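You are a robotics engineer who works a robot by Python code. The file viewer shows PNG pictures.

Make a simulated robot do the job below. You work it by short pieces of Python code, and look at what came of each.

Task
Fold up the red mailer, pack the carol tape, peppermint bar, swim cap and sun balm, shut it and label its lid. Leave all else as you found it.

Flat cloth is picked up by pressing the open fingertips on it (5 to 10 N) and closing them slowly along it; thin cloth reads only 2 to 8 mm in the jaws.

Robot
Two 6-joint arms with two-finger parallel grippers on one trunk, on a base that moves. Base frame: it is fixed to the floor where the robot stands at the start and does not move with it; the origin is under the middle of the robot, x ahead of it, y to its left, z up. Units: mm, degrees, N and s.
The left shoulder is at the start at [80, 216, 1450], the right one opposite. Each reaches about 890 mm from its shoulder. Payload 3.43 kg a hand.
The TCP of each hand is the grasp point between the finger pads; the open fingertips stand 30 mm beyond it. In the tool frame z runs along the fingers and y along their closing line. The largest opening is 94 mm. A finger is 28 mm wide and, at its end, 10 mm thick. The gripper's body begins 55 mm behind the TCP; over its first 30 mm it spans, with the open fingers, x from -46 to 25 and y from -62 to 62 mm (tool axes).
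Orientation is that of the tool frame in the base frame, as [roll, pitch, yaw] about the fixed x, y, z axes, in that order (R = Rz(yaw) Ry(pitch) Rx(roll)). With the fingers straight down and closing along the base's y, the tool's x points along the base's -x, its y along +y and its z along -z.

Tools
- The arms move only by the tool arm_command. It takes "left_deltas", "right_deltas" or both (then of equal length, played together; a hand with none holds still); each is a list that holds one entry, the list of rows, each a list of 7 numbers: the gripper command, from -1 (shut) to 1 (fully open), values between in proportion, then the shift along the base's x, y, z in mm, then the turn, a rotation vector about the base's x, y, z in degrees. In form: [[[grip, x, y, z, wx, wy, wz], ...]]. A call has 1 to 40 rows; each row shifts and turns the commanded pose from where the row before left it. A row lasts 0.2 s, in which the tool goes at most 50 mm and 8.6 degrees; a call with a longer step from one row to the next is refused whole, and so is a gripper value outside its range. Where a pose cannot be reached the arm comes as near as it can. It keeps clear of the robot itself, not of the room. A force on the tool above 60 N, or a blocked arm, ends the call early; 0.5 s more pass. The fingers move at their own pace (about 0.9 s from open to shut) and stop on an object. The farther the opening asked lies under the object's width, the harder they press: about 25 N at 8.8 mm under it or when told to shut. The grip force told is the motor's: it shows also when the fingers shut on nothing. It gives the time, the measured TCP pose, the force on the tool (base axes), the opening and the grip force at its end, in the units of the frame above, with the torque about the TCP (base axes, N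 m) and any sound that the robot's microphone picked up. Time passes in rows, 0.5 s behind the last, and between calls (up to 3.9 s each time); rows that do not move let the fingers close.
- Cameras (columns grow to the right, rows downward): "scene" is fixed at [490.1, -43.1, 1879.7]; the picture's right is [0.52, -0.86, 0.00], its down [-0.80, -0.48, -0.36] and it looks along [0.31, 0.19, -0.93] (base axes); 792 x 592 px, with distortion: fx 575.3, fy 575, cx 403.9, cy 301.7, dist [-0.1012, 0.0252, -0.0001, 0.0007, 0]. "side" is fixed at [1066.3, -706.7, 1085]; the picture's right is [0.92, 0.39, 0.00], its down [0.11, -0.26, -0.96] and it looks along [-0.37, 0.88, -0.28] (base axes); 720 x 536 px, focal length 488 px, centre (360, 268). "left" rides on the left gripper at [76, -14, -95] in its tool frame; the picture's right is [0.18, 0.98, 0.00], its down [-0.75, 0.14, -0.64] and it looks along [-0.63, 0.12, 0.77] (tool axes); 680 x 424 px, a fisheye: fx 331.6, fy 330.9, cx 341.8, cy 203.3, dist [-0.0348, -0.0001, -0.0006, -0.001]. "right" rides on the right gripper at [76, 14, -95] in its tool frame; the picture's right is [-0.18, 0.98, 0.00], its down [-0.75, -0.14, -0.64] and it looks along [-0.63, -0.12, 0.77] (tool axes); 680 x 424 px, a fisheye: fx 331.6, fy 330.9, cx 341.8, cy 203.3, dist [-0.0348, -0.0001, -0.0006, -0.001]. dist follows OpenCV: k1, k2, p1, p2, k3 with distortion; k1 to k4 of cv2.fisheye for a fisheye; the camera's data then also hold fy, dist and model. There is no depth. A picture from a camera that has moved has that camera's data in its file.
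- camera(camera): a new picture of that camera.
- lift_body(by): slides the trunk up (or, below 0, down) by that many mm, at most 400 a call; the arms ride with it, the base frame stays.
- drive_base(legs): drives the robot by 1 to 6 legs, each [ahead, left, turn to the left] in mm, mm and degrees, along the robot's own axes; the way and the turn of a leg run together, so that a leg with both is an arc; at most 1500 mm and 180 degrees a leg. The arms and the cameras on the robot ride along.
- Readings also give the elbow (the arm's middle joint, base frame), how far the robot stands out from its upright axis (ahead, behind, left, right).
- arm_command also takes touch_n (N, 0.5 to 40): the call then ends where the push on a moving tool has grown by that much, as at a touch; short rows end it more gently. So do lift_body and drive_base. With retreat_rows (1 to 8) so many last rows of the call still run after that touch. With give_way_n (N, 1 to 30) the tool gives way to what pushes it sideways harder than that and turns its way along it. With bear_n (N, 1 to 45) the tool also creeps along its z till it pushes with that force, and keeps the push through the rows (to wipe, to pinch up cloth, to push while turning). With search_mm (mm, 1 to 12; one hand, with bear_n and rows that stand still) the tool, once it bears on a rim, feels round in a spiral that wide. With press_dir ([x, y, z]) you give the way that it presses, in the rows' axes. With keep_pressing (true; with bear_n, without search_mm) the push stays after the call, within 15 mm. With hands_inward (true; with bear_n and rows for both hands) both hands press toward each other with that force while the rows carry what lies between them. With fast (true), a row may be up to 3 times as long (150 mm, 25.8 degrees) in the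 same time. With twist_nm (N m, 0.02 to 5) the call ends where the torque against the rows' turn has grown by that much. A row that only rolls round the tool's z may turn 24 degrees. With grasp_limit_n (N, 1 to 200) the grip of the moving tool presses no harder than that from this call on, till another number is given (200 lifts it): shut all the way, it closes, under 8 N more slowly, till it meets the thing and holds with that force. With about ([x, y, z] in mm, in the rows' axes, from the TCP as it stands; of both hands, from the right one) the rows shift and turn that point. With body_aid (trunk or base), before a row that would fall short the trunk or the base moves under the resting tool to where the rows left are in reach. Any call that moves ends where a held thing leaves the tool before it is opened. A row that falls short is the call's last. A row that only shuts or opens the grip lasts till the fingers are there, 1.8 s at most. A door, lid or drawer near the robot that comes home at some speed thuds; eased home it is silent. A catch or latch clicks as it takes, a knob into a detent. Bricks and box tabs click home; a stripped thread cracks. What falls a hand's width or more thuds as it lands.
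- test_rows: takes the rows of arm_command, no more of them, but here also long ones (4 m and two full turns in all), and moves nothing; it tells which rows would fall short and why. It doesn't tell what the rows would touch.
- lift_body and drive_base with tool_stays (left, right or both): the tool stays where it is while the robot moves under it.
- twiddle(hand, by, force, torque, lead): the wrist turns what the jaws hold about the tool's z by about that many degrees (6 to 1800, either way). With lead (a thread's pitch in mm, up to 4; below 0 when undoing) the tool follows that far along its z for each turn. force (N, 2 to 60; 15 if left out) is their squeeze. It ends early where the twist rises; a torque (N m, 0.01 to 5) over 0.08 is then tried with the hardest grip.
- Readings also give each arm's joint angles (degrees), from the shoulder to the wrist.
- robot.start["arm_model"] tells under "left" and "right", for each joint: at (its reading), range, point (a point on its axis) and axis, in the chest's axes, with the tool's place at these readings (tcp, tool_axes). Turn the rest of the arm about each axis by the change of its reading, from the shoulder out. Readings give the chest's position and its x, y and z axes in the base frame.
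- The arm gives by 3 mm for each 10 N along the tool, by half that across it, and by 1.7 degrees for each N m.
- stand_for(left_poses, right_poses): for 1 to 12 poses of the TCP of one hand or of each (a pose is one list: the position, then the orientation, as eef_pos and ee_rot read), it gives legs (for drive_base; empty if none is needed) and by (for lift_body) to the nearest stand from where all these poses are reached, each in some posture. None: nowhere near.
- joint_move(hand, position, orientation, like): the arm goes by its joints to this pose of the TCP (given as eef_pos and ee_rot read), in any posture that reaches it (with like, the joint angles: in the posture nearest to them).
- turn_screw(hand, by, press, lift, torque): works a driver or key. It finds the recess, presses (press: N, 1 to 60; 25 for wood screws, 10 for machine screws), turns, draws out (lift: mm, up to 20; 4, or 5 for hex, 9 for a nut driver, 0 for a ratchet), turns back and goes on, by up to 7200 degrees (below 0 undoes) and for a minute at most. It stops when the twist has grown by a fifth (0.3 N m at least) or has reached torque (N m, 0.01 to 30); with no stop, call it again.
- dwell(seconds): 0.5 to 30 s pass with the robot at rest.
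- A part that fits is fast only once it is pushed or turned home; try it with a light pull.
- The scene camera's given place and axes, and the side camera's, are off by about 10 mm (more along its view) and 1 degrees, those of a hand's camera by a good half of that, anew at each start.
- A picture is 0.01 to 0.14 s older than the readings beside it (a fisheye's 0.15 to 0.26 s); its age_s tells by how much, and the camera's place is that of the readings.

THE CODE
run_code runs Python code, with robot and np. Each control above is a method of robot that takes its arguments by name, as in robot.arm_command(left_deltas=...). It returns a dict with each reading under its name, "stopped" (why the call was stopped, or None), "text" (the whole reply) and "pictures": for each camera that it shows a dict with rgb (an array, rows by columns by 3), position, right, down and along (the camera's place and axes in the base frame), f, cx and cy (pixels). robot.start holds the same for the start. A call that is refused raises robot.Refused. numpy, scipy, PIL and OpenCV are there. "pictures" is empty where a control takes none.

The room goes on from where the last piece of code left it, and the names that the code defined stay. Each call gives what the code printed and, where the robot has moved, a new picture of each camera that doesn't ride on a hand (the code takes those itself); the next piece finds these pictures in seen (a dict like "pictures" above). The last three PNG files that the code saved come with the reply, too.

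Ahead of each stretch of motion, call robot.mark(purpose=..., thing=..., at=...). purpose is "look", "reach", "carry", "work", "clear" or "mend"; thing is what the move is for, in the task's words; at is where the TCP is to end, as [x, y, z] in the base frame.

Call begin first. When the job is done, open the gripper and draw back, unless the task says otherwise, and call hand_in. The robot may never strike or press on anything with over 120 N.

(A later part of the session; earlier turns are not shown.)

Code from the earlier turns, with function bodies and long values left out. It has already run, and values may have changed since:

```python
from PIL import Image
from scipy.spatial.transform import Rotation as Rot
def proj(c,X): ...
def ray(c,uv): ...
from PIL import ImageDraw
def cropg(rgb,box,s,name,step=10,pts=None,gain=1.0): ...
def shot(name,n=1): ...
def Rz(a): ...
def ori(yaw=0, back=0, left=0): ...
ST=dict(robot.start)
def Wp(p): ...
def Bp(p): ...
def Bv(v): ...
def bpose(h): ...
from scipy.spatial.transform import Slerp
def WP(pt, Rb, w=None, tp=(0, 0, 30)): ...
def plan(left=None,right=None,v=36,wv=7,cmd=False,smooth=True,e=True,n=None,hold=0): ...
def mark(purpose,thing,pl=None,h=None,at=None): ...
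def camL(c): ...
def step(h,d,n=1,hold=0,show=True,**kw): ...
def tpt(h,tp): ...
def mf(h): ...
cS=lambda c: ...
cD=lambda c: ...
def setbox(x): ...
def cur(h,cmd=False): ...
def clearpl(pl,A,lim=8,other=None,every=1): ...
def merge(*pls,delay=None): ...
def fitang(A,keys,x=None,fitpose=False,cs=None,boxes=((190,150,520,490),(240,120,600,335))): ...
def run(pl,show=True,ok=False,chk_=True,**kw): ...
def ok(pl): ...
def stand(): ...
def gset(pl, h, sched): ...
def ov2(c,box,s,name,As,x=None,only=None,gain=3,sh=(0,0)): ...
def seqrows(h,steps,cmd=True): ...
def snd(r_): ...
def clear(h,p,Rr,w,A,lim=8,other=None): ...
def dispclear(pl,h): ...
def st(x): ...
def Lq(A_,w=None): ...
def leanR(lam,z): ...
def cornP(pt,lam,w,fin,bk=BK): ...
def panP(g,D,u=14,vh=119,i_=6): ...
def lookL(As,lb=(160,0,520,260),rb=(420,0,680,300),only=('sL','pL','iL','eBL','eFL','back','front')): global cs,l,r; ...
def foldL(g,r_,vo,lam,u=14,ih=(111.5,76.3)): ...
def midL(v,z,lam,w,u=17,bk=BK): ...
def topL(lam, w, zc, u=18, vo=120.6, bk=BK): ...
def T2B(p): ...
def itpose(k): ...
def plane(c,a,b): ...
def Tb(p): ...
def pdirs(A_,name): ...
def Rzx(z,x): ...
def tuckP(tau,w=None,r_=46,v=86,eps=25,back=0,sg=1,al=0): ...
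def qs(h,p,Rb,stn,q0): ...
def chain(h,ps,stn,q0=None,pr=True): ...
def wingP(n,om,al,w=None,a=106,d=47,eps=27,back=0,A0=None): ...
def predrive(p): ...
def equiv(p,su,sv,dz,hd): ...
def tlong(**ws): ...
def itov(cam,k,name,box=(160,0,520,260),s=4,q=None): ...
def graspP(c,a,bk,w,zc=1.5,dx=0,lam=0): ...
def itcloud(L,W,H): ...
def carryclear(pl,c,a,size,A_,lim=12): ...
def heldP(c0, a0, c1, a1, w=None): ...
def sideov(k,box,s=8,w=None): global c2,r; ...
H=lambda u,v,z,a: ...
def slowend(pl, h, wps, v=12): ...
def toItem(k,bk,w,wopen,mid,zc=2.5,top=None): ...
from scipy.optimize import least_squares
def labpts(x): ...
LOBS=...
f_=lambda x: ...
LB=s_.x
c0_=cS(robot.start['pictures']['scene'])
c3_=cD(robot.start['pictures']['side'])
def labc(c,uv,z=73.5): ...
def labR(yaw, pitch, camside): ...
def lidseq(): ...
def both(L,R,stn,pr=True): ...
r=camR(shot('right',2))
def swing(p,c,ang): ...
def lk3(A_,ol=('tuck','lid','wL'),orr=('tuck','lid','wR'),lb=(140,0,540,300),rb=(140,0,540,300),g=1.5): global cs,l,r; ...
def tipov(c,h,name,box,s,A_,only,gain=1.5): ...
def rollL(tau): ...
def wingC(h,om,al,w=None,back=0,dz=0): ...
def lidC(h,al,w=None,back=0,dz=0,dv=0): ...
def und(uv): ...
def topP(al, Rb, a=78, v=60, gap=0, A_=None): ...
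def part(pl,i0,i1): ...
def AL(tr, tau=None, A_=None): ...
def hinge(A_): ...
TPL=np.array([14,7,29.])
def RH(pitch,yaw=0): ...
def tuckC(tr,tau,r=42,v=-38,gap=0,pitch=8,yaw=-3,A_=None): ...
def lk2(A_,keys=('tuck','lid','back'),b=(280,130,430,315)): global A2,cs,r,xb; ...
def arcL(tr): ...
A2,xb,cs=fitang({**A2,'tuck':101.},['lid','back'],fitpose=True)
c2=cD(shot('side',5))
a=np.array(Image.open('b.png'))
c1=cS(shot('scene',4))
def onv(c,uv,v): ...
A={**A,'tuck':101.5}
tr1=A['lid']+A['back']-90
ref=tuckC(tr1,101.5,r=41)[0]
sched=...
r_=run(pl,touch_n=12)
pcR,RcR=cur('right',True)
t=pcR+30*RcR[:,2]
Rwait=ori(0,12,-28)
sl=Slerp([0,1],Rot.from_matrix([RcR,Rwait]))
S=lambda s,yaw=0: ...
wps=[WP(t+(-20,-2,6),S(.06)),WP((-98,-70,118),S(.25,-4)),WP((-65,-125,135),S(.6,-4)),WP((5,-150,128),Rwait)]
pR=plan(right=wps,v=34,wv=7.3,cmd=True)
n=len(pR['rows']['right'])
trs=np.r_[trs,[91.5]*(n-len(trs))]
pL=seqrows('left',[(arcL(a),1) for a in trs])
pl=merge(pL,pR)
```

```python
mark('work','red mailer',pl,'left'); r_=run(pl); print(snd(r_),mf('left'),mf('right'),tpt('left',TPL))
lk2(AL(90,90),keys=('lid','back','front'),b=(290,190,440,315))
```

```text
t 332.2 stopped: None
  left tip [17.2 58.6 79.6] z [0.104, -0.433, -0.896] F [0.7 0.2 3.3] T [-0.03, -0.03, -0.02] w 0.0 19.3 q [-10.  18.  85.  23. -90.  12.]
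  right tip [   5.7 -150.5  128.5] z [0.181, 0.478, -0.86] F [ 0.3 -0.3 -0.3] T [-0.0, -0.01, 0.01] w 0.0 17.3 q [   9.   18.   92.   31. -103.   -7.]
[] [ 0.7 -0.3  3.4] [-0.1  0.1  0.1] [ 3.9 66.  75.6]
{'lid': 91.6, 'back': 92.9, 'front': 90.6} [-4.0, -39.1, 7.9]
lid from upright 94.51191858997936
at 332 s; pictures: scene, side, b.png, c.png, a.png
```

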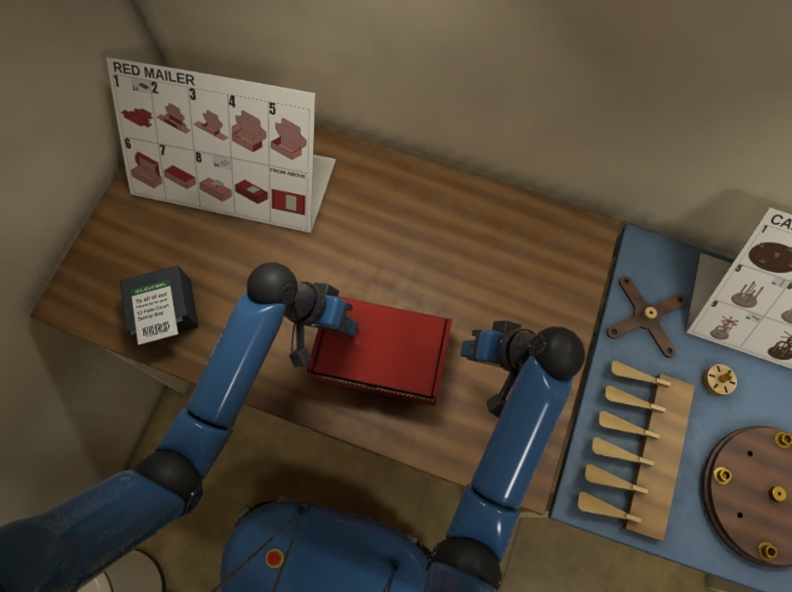

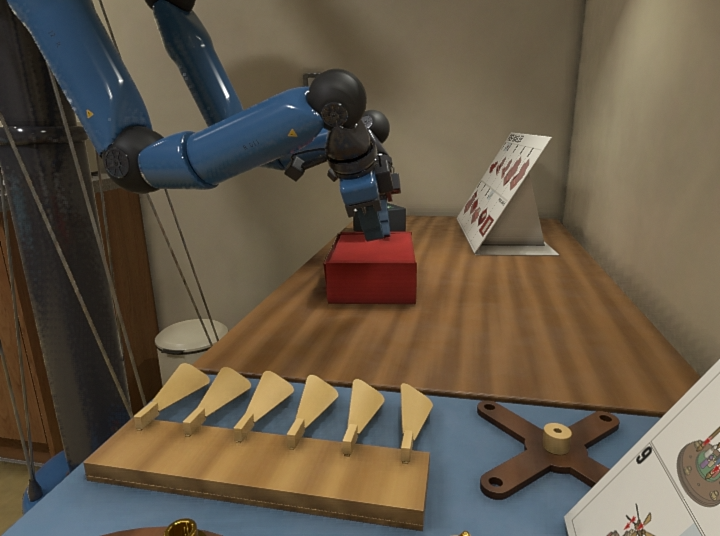

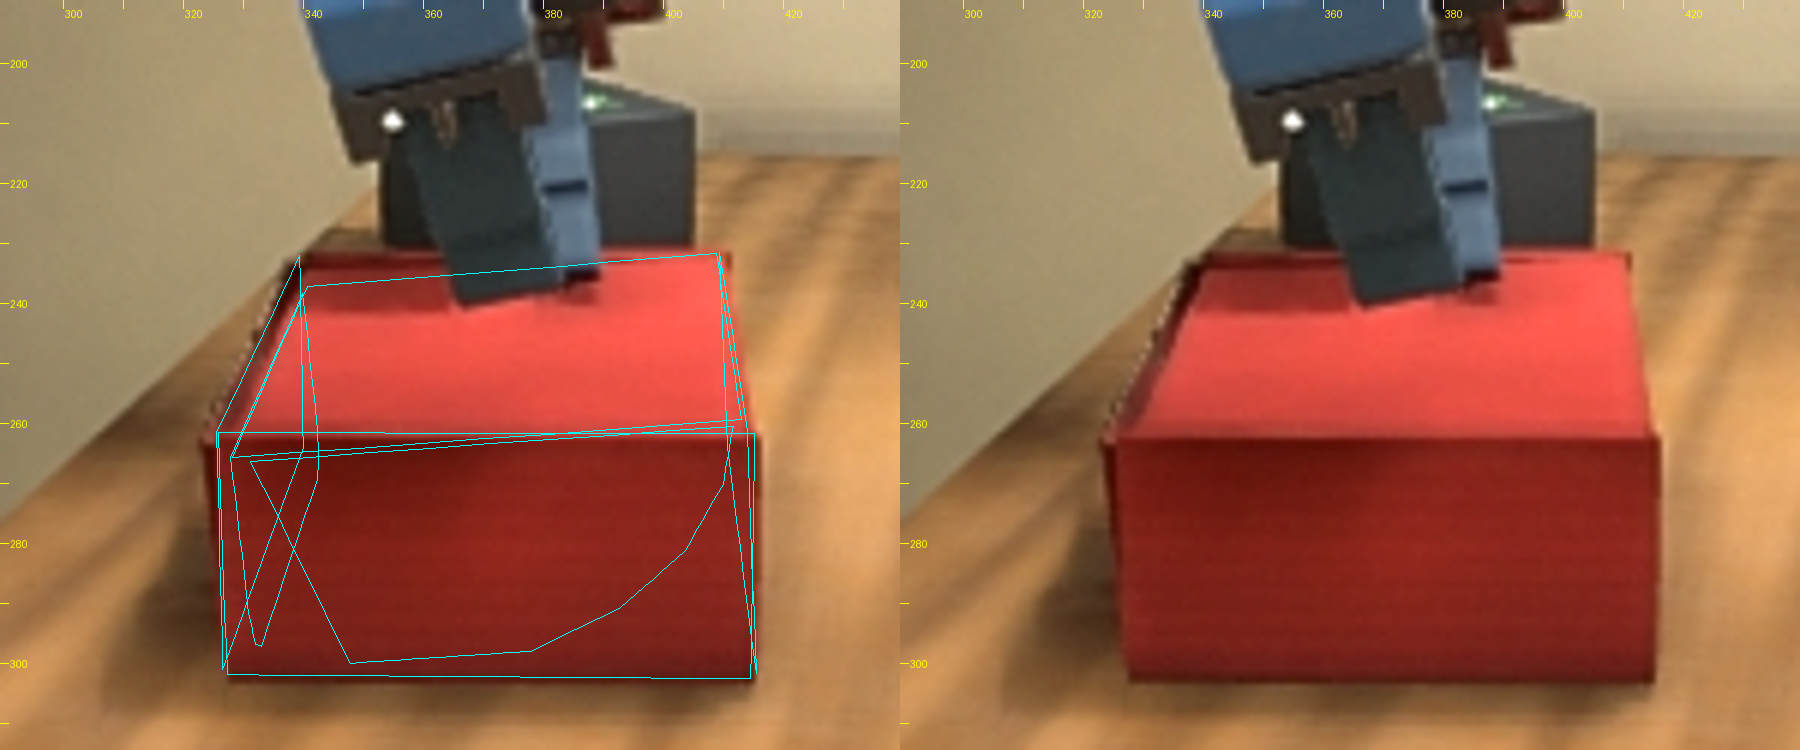

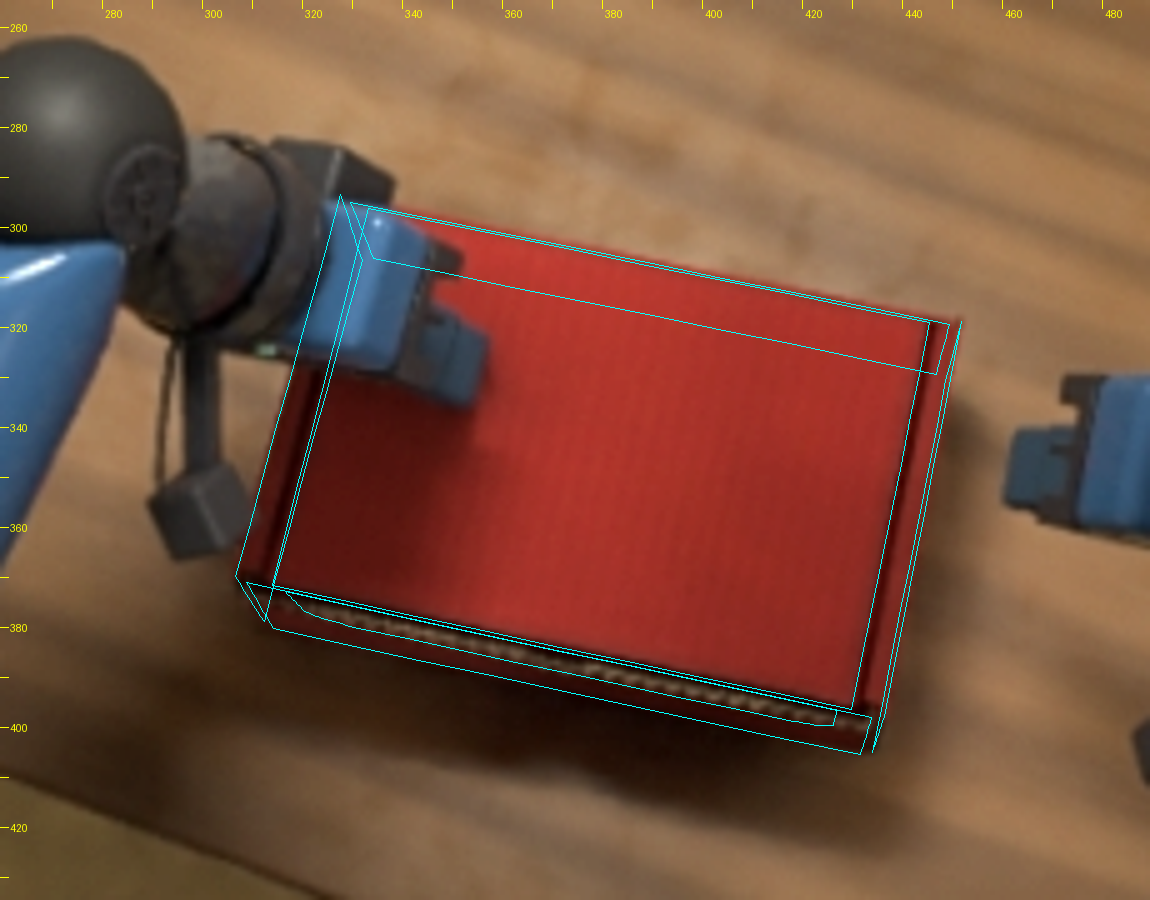

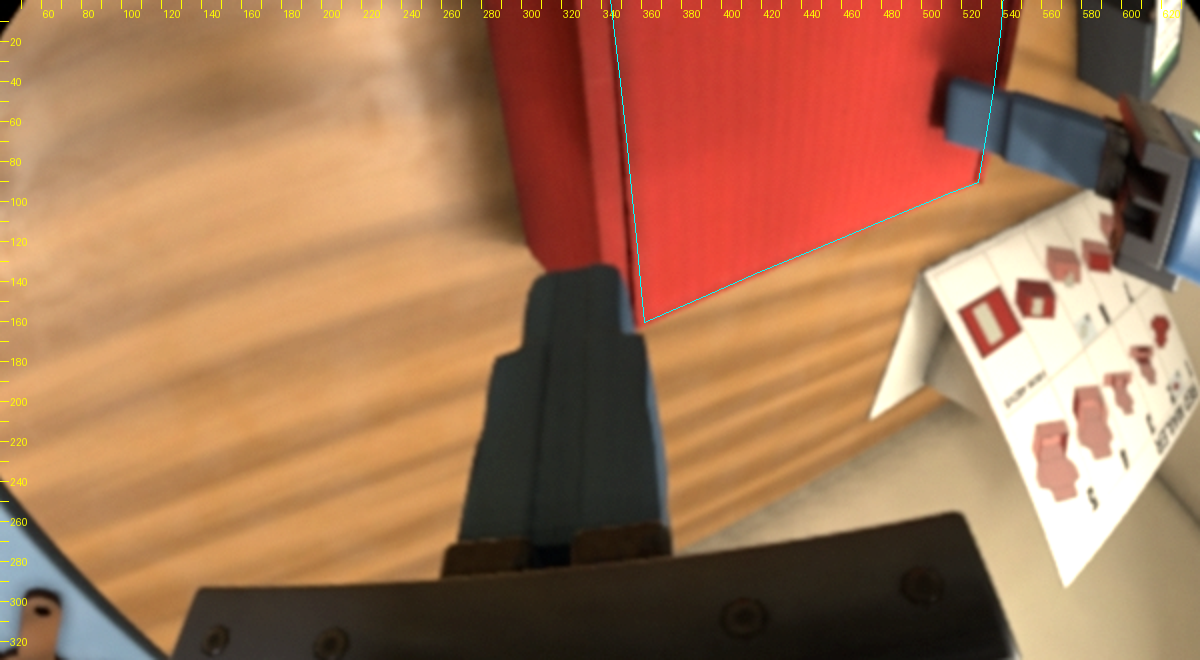

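```python
mark('work','red mailer',at=bpose('left')[0]+(0,0,-3))
r_=step('left',(0,0,-4),n=4,hold=3,touch_n=9); print(snd(r_),mf('left'),tpt('left',TPL))
c2=cD(shot('side',3)); cropg(c2['rgb'],(310,215,430,315),10,'b.png',gain=1.5); l=camL(shot('left',2)); cropg(l['rgb'],(0,0,680,330),2.2,'a.png',gain=1.6,step=20)
```

```text
t 333.8 stopped: None
  left tip [17.4 57.4 78.7] z [0.105, -0.434, -0.895] F [0.3 0.5 9.5] T [-0.02, 0.06, -0.03] w 0.0 19.9 q [-10.  18.  85.  23. -90.  12.]
  right tip [   5.2 -150.5  128.7] z [0.183, 0.476, -0.86] F [ 0.6 -0.  -0.5] T [-0.01, -0.03, 0.01] w 0.0 16.7 q [   9.   18.   92.   31. -103.   -7.]
[] [ 0.5 -0.   9.1] [ 4.2 64.8 74.6]
at 334 s; pictures: scene, side, b.png, a.png
```

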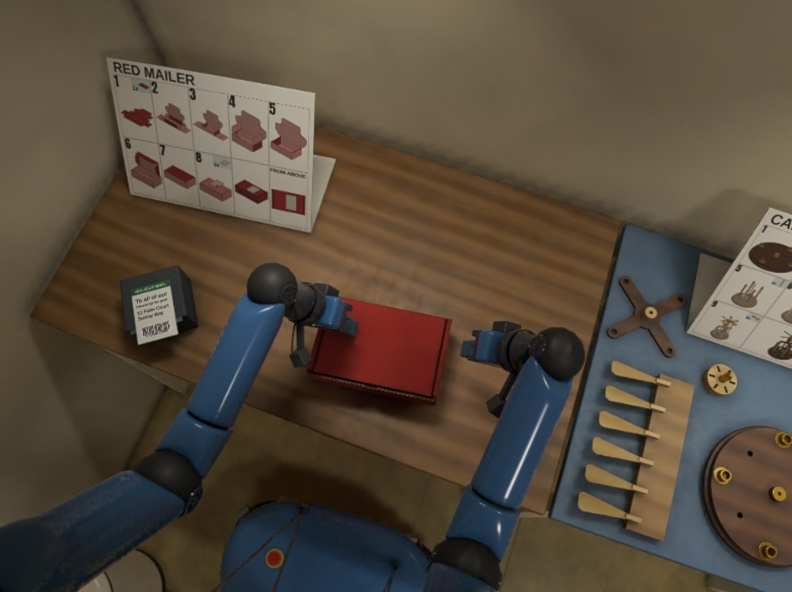

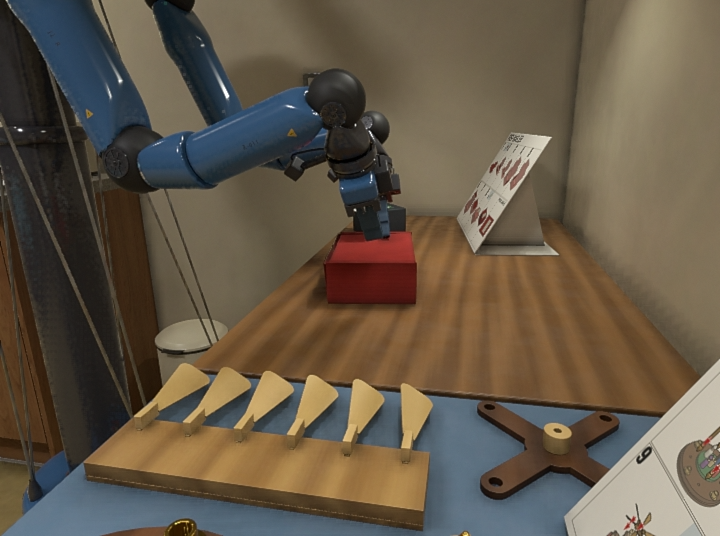

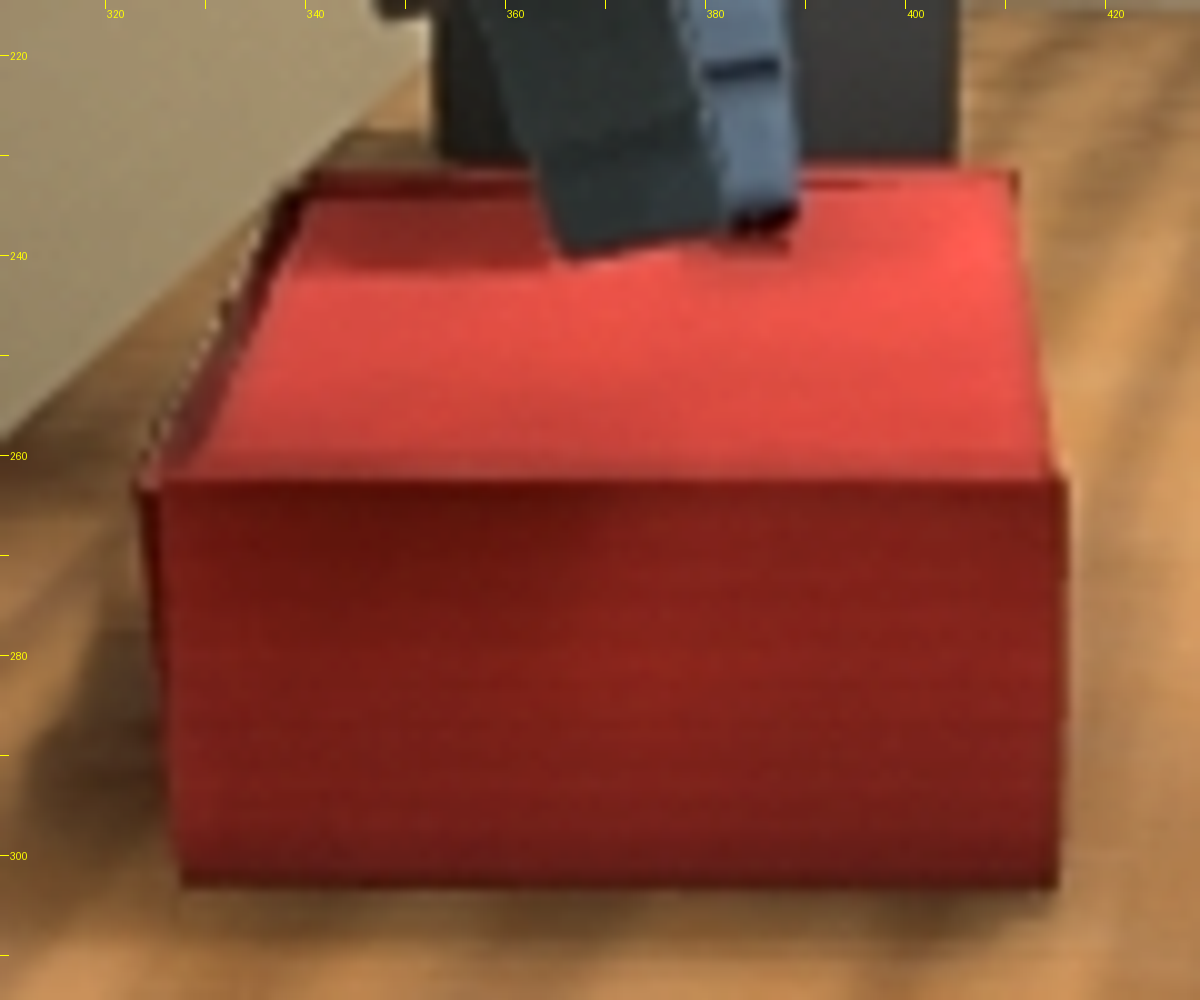

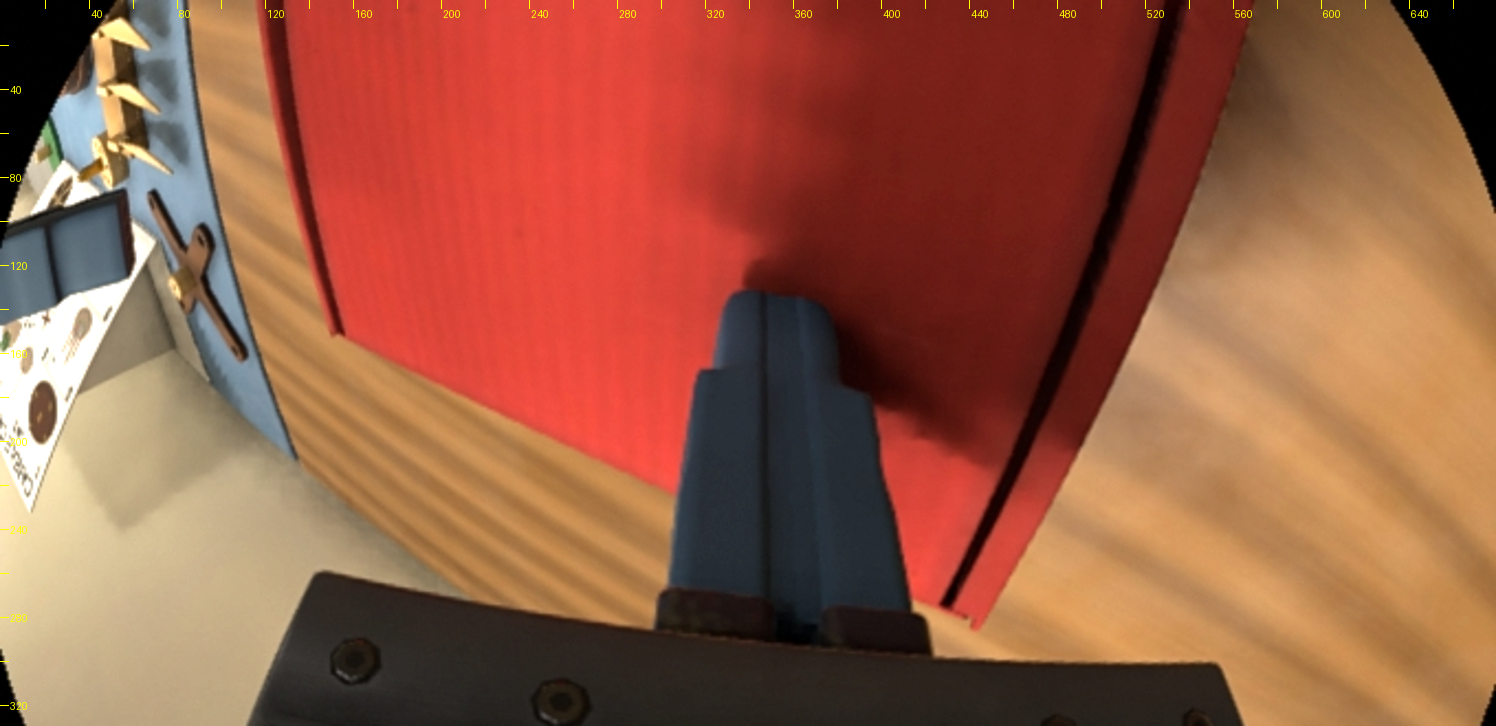

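```python
mark('clear','red mailer',at=bpose('left')[0]+(-2,6,22))
pl=plan(left=[(cur('left')[0]+(0,1,8),bpose('left')[1],0),(cur('left')[0]+(-2,6,23),bpose('left')[1],0)],v=8,hold=2); r_=run(pl); print(snd(r_),mf('left'),tpt('left',TPL))
c2=cD(shot('side',3)); cropg(c2['rgb'],(310,215,430,315),10,'b.png',gain=1.5); l=camL(shot('left',2)); cropg(l['rgb'],(0,0,680,330),2.2,'a.png',gain=1.6,step=20)
```

```text
t 335.3 stopped: None
  left tip [13.7 63.  96.4] z [0.104, -0.433, -0.896] F [-0.2 -0.2  0.5] T [0.0, -0.02, 0.03] w 0.0 19.6 q [-10.  18.  89.  23. -94.  13.]
  right tip [   5.8 -150.5  128.5] z [0.181, 0.476, -0.86] F [ 0.2 -0.3 -0.6] T [0.02, -0.02, 0.02] w 0.0 17.3 q [   9.   18.   92.   31. -103.   -7.]
[] [-0.1 -0.2  0. ] [ 0.5 70.4 92.4]
at 335 s; pictures: scene, side, b.png, a.png
```

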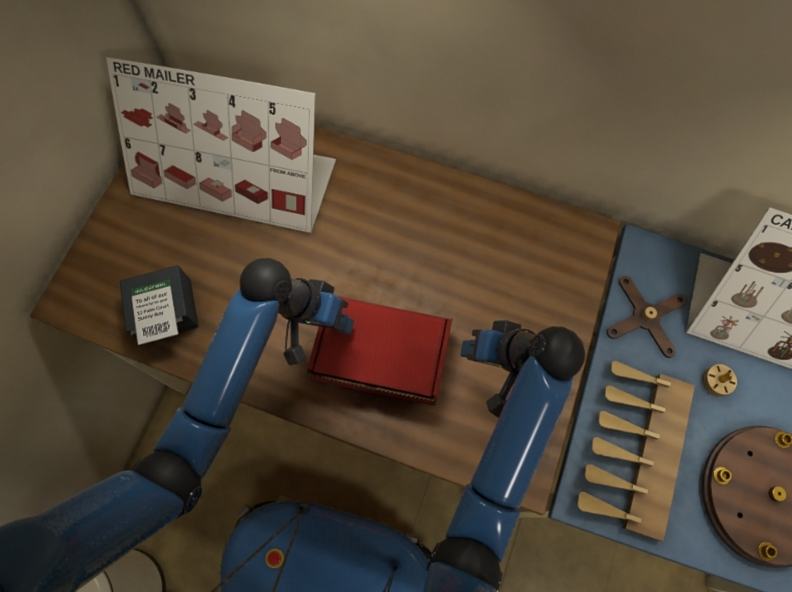

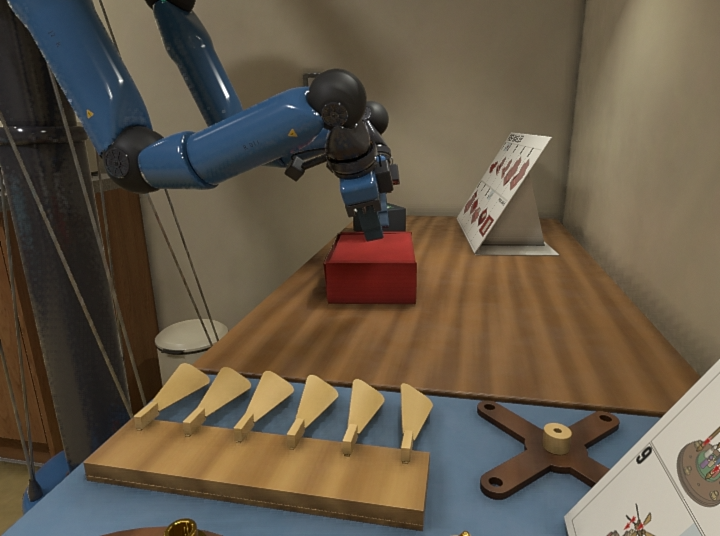

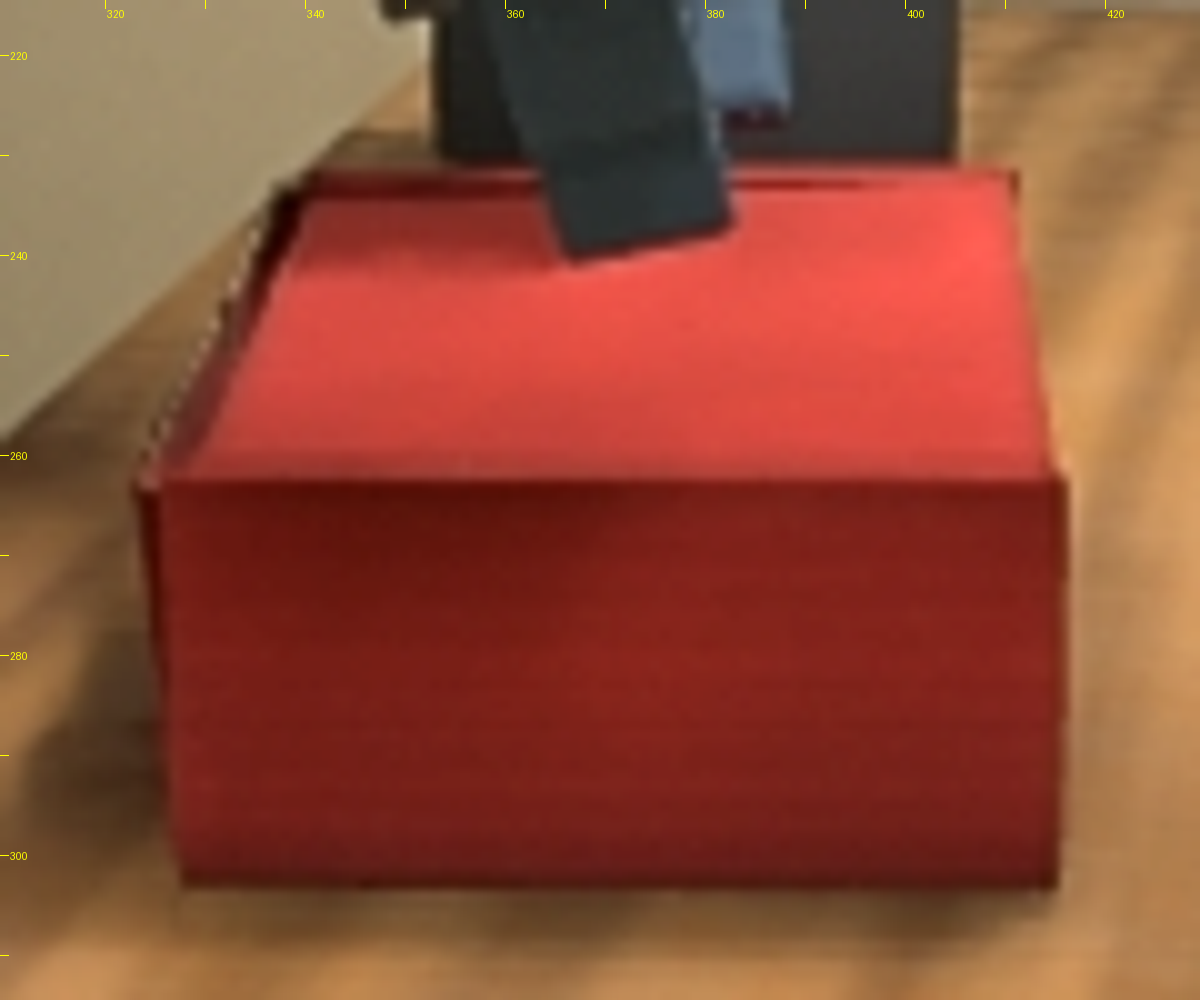

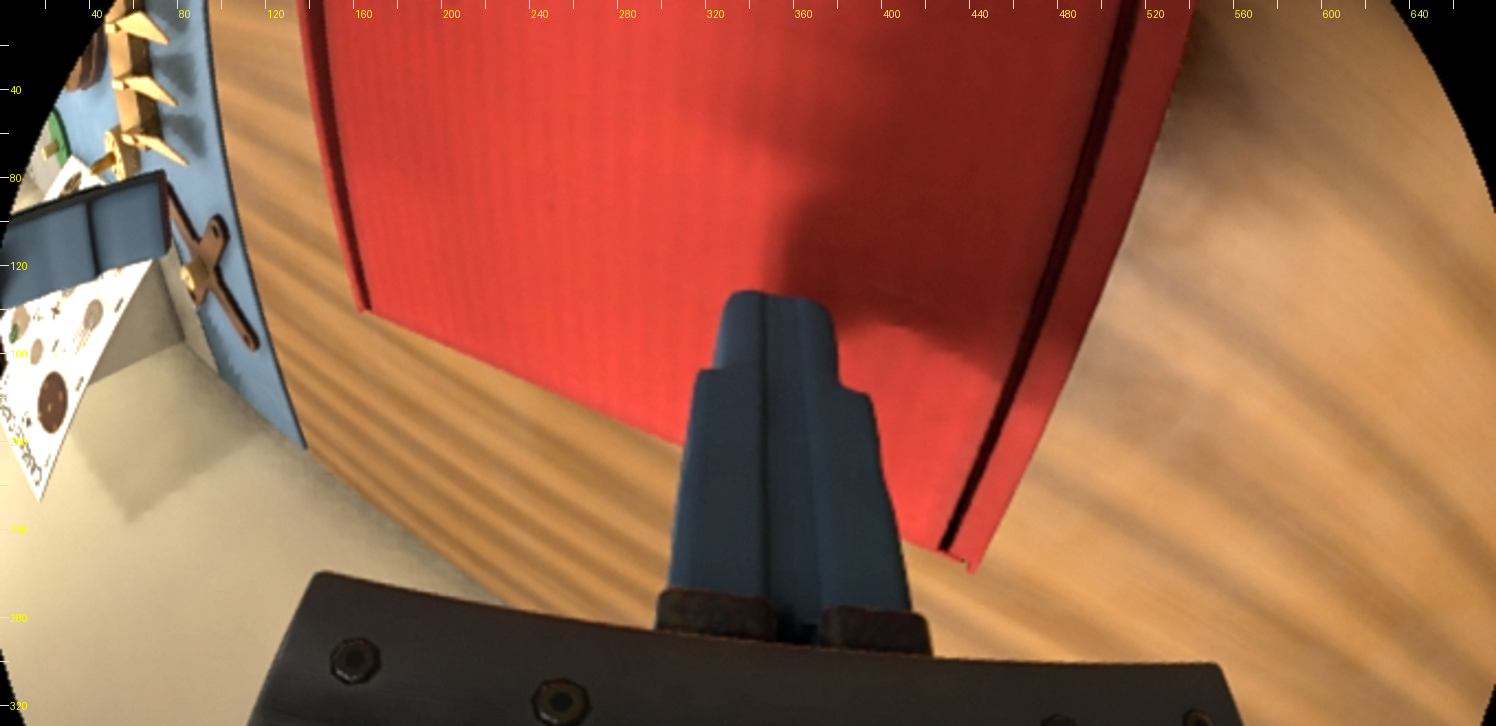

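```python
A={**A,'back':92.5,'lid':89.,'tuck':90.,'front':87.,'wL':90.,'wR':90.}
A2,xb,cs=fitang(A,[],fitpose=True); setbox(xb); print(xb)
c1=cS(shot('scene',4)); c2=cD(shot('side',4))
LOBS2=LOBS[:6]+[(c0_,2,(169.3,278.5),1),(c0_,3,(130.3,288.7),1),(c0_,0,(178,332.5),1),(c0_,1,(138,343.8),1),(c3_,1,(344.5,206.8),1),(c3_,0,(356,211.2),1)]
f_=lambda x:np.concatenate([(proj(c,[Wp(labpts(x)[i])])[0]-uv)*w for c,i,uv,w in LOBS2])
s_=least_squares(f_,LB); LB=s_.x; print(LB.round(1),s_.fun.round(1))
eL=np.array([np.cos(np.radians(LB[3])),np.sin(np.radians(LB[3])),0]); fL=np.array([-eL[1],eL[0],0])
def dcloud():
    g=np.stack(np.meshgrid(np.linspace(32,140,19),np.linspace(-60,60,21),np.linspace(0,73,13)),-1).reshape(-1,3); g=np.r_[g,np.stack(np.meshgrid([23.5,28],np.linspace(-50,50,21),[70,73]),-1).reshape(-1,3)]
    return np.array([Wp(np.r_[LB[:2],0]+eL*a+fL*b+(0,0,c)) for a,b,c in g])
DISP=dcloud()
Rpk=labR(LB[3],2,1); pre=WP(LB[:3]-22*eL+(0,0,.7),Rpk,26)
sl=Slerp([0,1],Rot.from_matrix([bpose('left')[1],Rpk])); S=lambda s:sl(s).as_matrix()
wps=[WP((-8,135,128),S(.12)),WP((-55,270,128),S(.5)),WP((-108,372,90),S(.88)),pre]
pl=plan(left=wps,v=40,wv=7.5,cmd=True); n=len(pl['rows']['left']); pl=gset(pl,'left',[(n//2,26)]); print(n,ok(pl)); clearpl(pl,A,20); print(dispclear(pl,'left'))
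chain('left',list(zip(*pl['sm']['left'][:2])),(*stand(),0)); print(np.round([p+30*R[:,2] for p,R in zip(*pl['sm']['left'][:2])]).tolist())
ov2(c1,(280,270,480,425),6,'c.png',[A],None,('lid','sR','sL','front','back'),gain=1.4)
```

```text
{} [-3.8, -38.9, 7.9]
[ -3.8 -38.9   7.9]
[-78.1 410.3  73.2  28.6  78.5 115.1  -1.3] [ 0.   0.5  0.3  0.3  0.2  0.3  0.3  0.2  0.6 -0.3  0.6 -0.3  0.3 -0.3  0.2  0.1  0.5  0.2  0.1 -0.1  0.2  0.2  0.2  0.1]
18 True
left 0 [16. 63. 99.] [(16, 'tip+', 'lid')]
[238. 229. 212. 199. 189. 170. 151. 134. 120. 108.  95.  89.  85.  82.  78.  71.  60.  51.  47.]
   left [-13, 20, 86, 23, -93, 13] [-12, 18, 90, 21, -95, 11] [-11, 15, 99, 15, -101, 7] [-11, 12, 104, 9, -102, 3] [-11, 9, 109, 3, -101, -2] [-11, 6, 112, -3, -100, -7] [-12, 3, 115, -9, -97, -11] [-13, -1, 117, -14, -93, -14] [-13, -4, 119, -20, -88, -17] [-14, -8, 121, -25, -82, -19] [-14, -13, 121, -31, -75, -19] [-14, -17, 121, -37, -68, -18] [-14, -22, 119, -45, -59, -15] [-13, -25, 116, -55, -51, -10] [-10, -27, 111, -67, -44, -2] [-7, -28, 106, -82, -37, 8] [-1, -26, 99, -103, -32, 24] [3, -24, 93, -122, -31, 38] [5, -23, 90, -130, -31, 45]
[[16.0, 63.0, 99.0], [10.0, 81.0, 108.0], [-2.0, 118.0, 125.0], [-12.0, 147.0, 128.0], [-21.0, 172.0, 127.0], [-28.0, 195.0, 127.0], [-35.0, 216.0, 127.0], [-42.0, 236.0, 127.0], [-49.0, 255.0, 128.0], [-57.0, 274.0, 128.0], [-66.0, 292.0, 126.0], [-78.0, 309.0, 121.0], [-89.0, 326.0, 114.0], [-99.0, 341.0, 106.0], [-106.0, 357.0, 98.0], [-108.0, 372.0, 90.0], [-105.0, 386.0, 83.0], [-100.0, 396.0, 77.0], [-97.0, 400.0, 74.0]]
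at 335 s; pictures: scene, side, c.png
```

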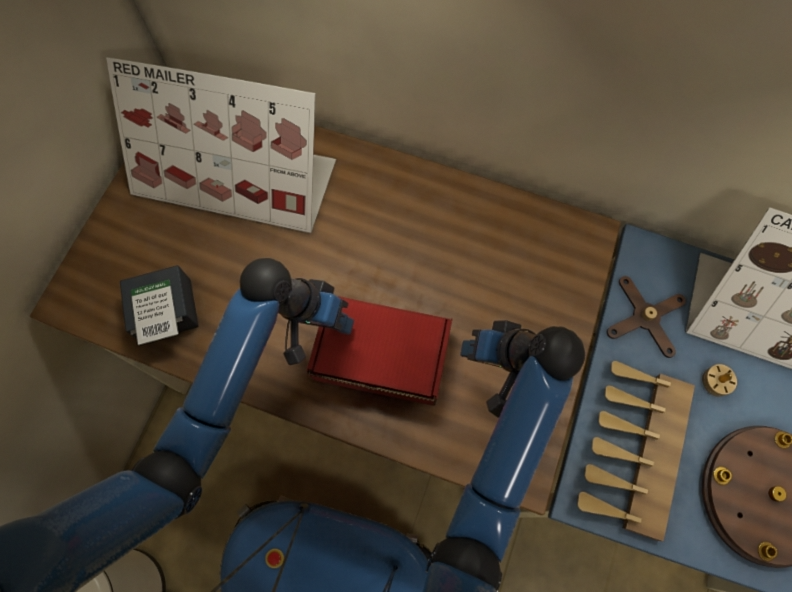

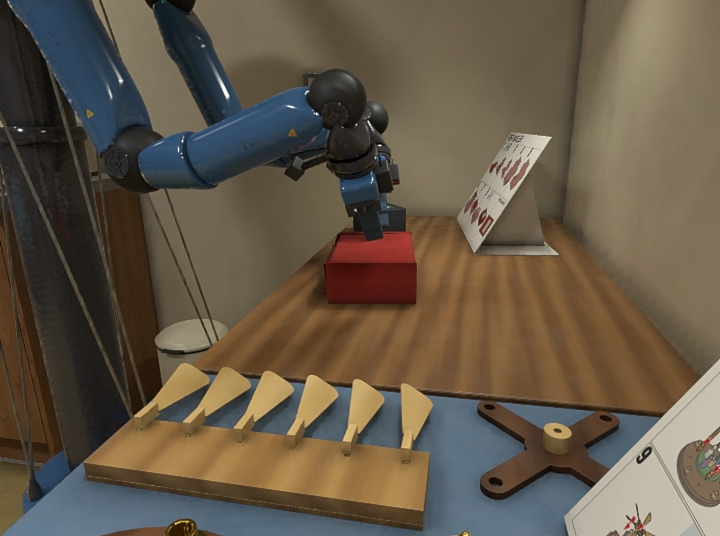

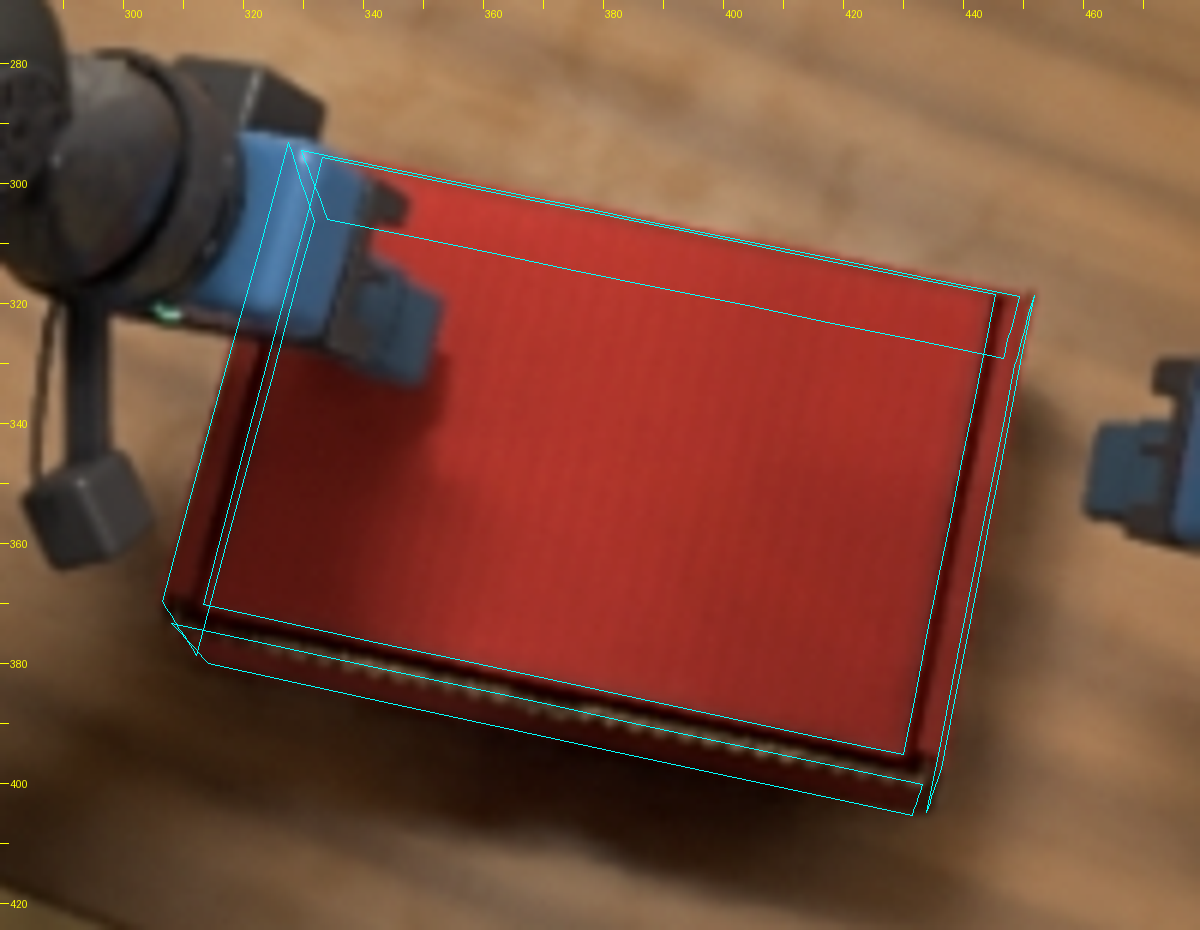

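```python
mark('reach','label',pl,'left'); r_=run(pl)
def labov(c,box,s,name,q,gain=1.3,tips=None):
    im=cropg(c['rgb'],box,s,name,gain=gain); d=ImageDraw.Draw(im); q=np.array(q)[[0,1,3,2,0]]
    for i in range(4):
        uv=(proj(c,[Wp(x) for x in q[i]+np.linspace(0,1,9)[:,None]*(q[i+1]-q[i])])-box[:2]+.5)*s; d.line([tuple(x) for x in uv],fill='cyan')
    if tips:
        w=ST[tips+'_grip_width']
        for P_ in [(x,y,30) for x in(14,-14) for y in(w/2,-w/2)]:
            x,y=(proj(c,[Wp(tpt(tips,P_))])[0]-box[:2]+.5)*s; d.ellipse([x-3,y-3,x+3,y+3],outline='yellow')
    im.save(name); return im
l=camL(shot('left',3)); labov(l,(220,0,480,260),4.5,'a.png',labpts(LB),tips='left')
c1=cS(shot('scene',3)); labov(c1,(100,255,240,395),8,'c.png',labpts(LB),tips='left'); c2=cD(shot('side',4)); labov(c2,(300,180,420,245),12,'b.png',labpts(LB),tips='left')
```

```text
t 339.3 stopped: None
  left tip [-98.3 400.6  72.6] z [0.879, 0.477, -0.031] F [-0.4  0.7 -1. ] T [0.0, 0.0, 0.02] w 26.0 0.1 q [  11.  -25.   91. -135.  -30.   50.]
  right tip [   7.9 -150.3  128.4] z [0.179, 0.477, -0.86] F [-0.2 -0.2  0.5] T [-0.01, 0.0, 0.0] w 0.0 18.5 q [   9.   18.   92.   31. -103.   -7.]
at 339 s; pictures: scene, side, a.png, c.png, b.png
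```

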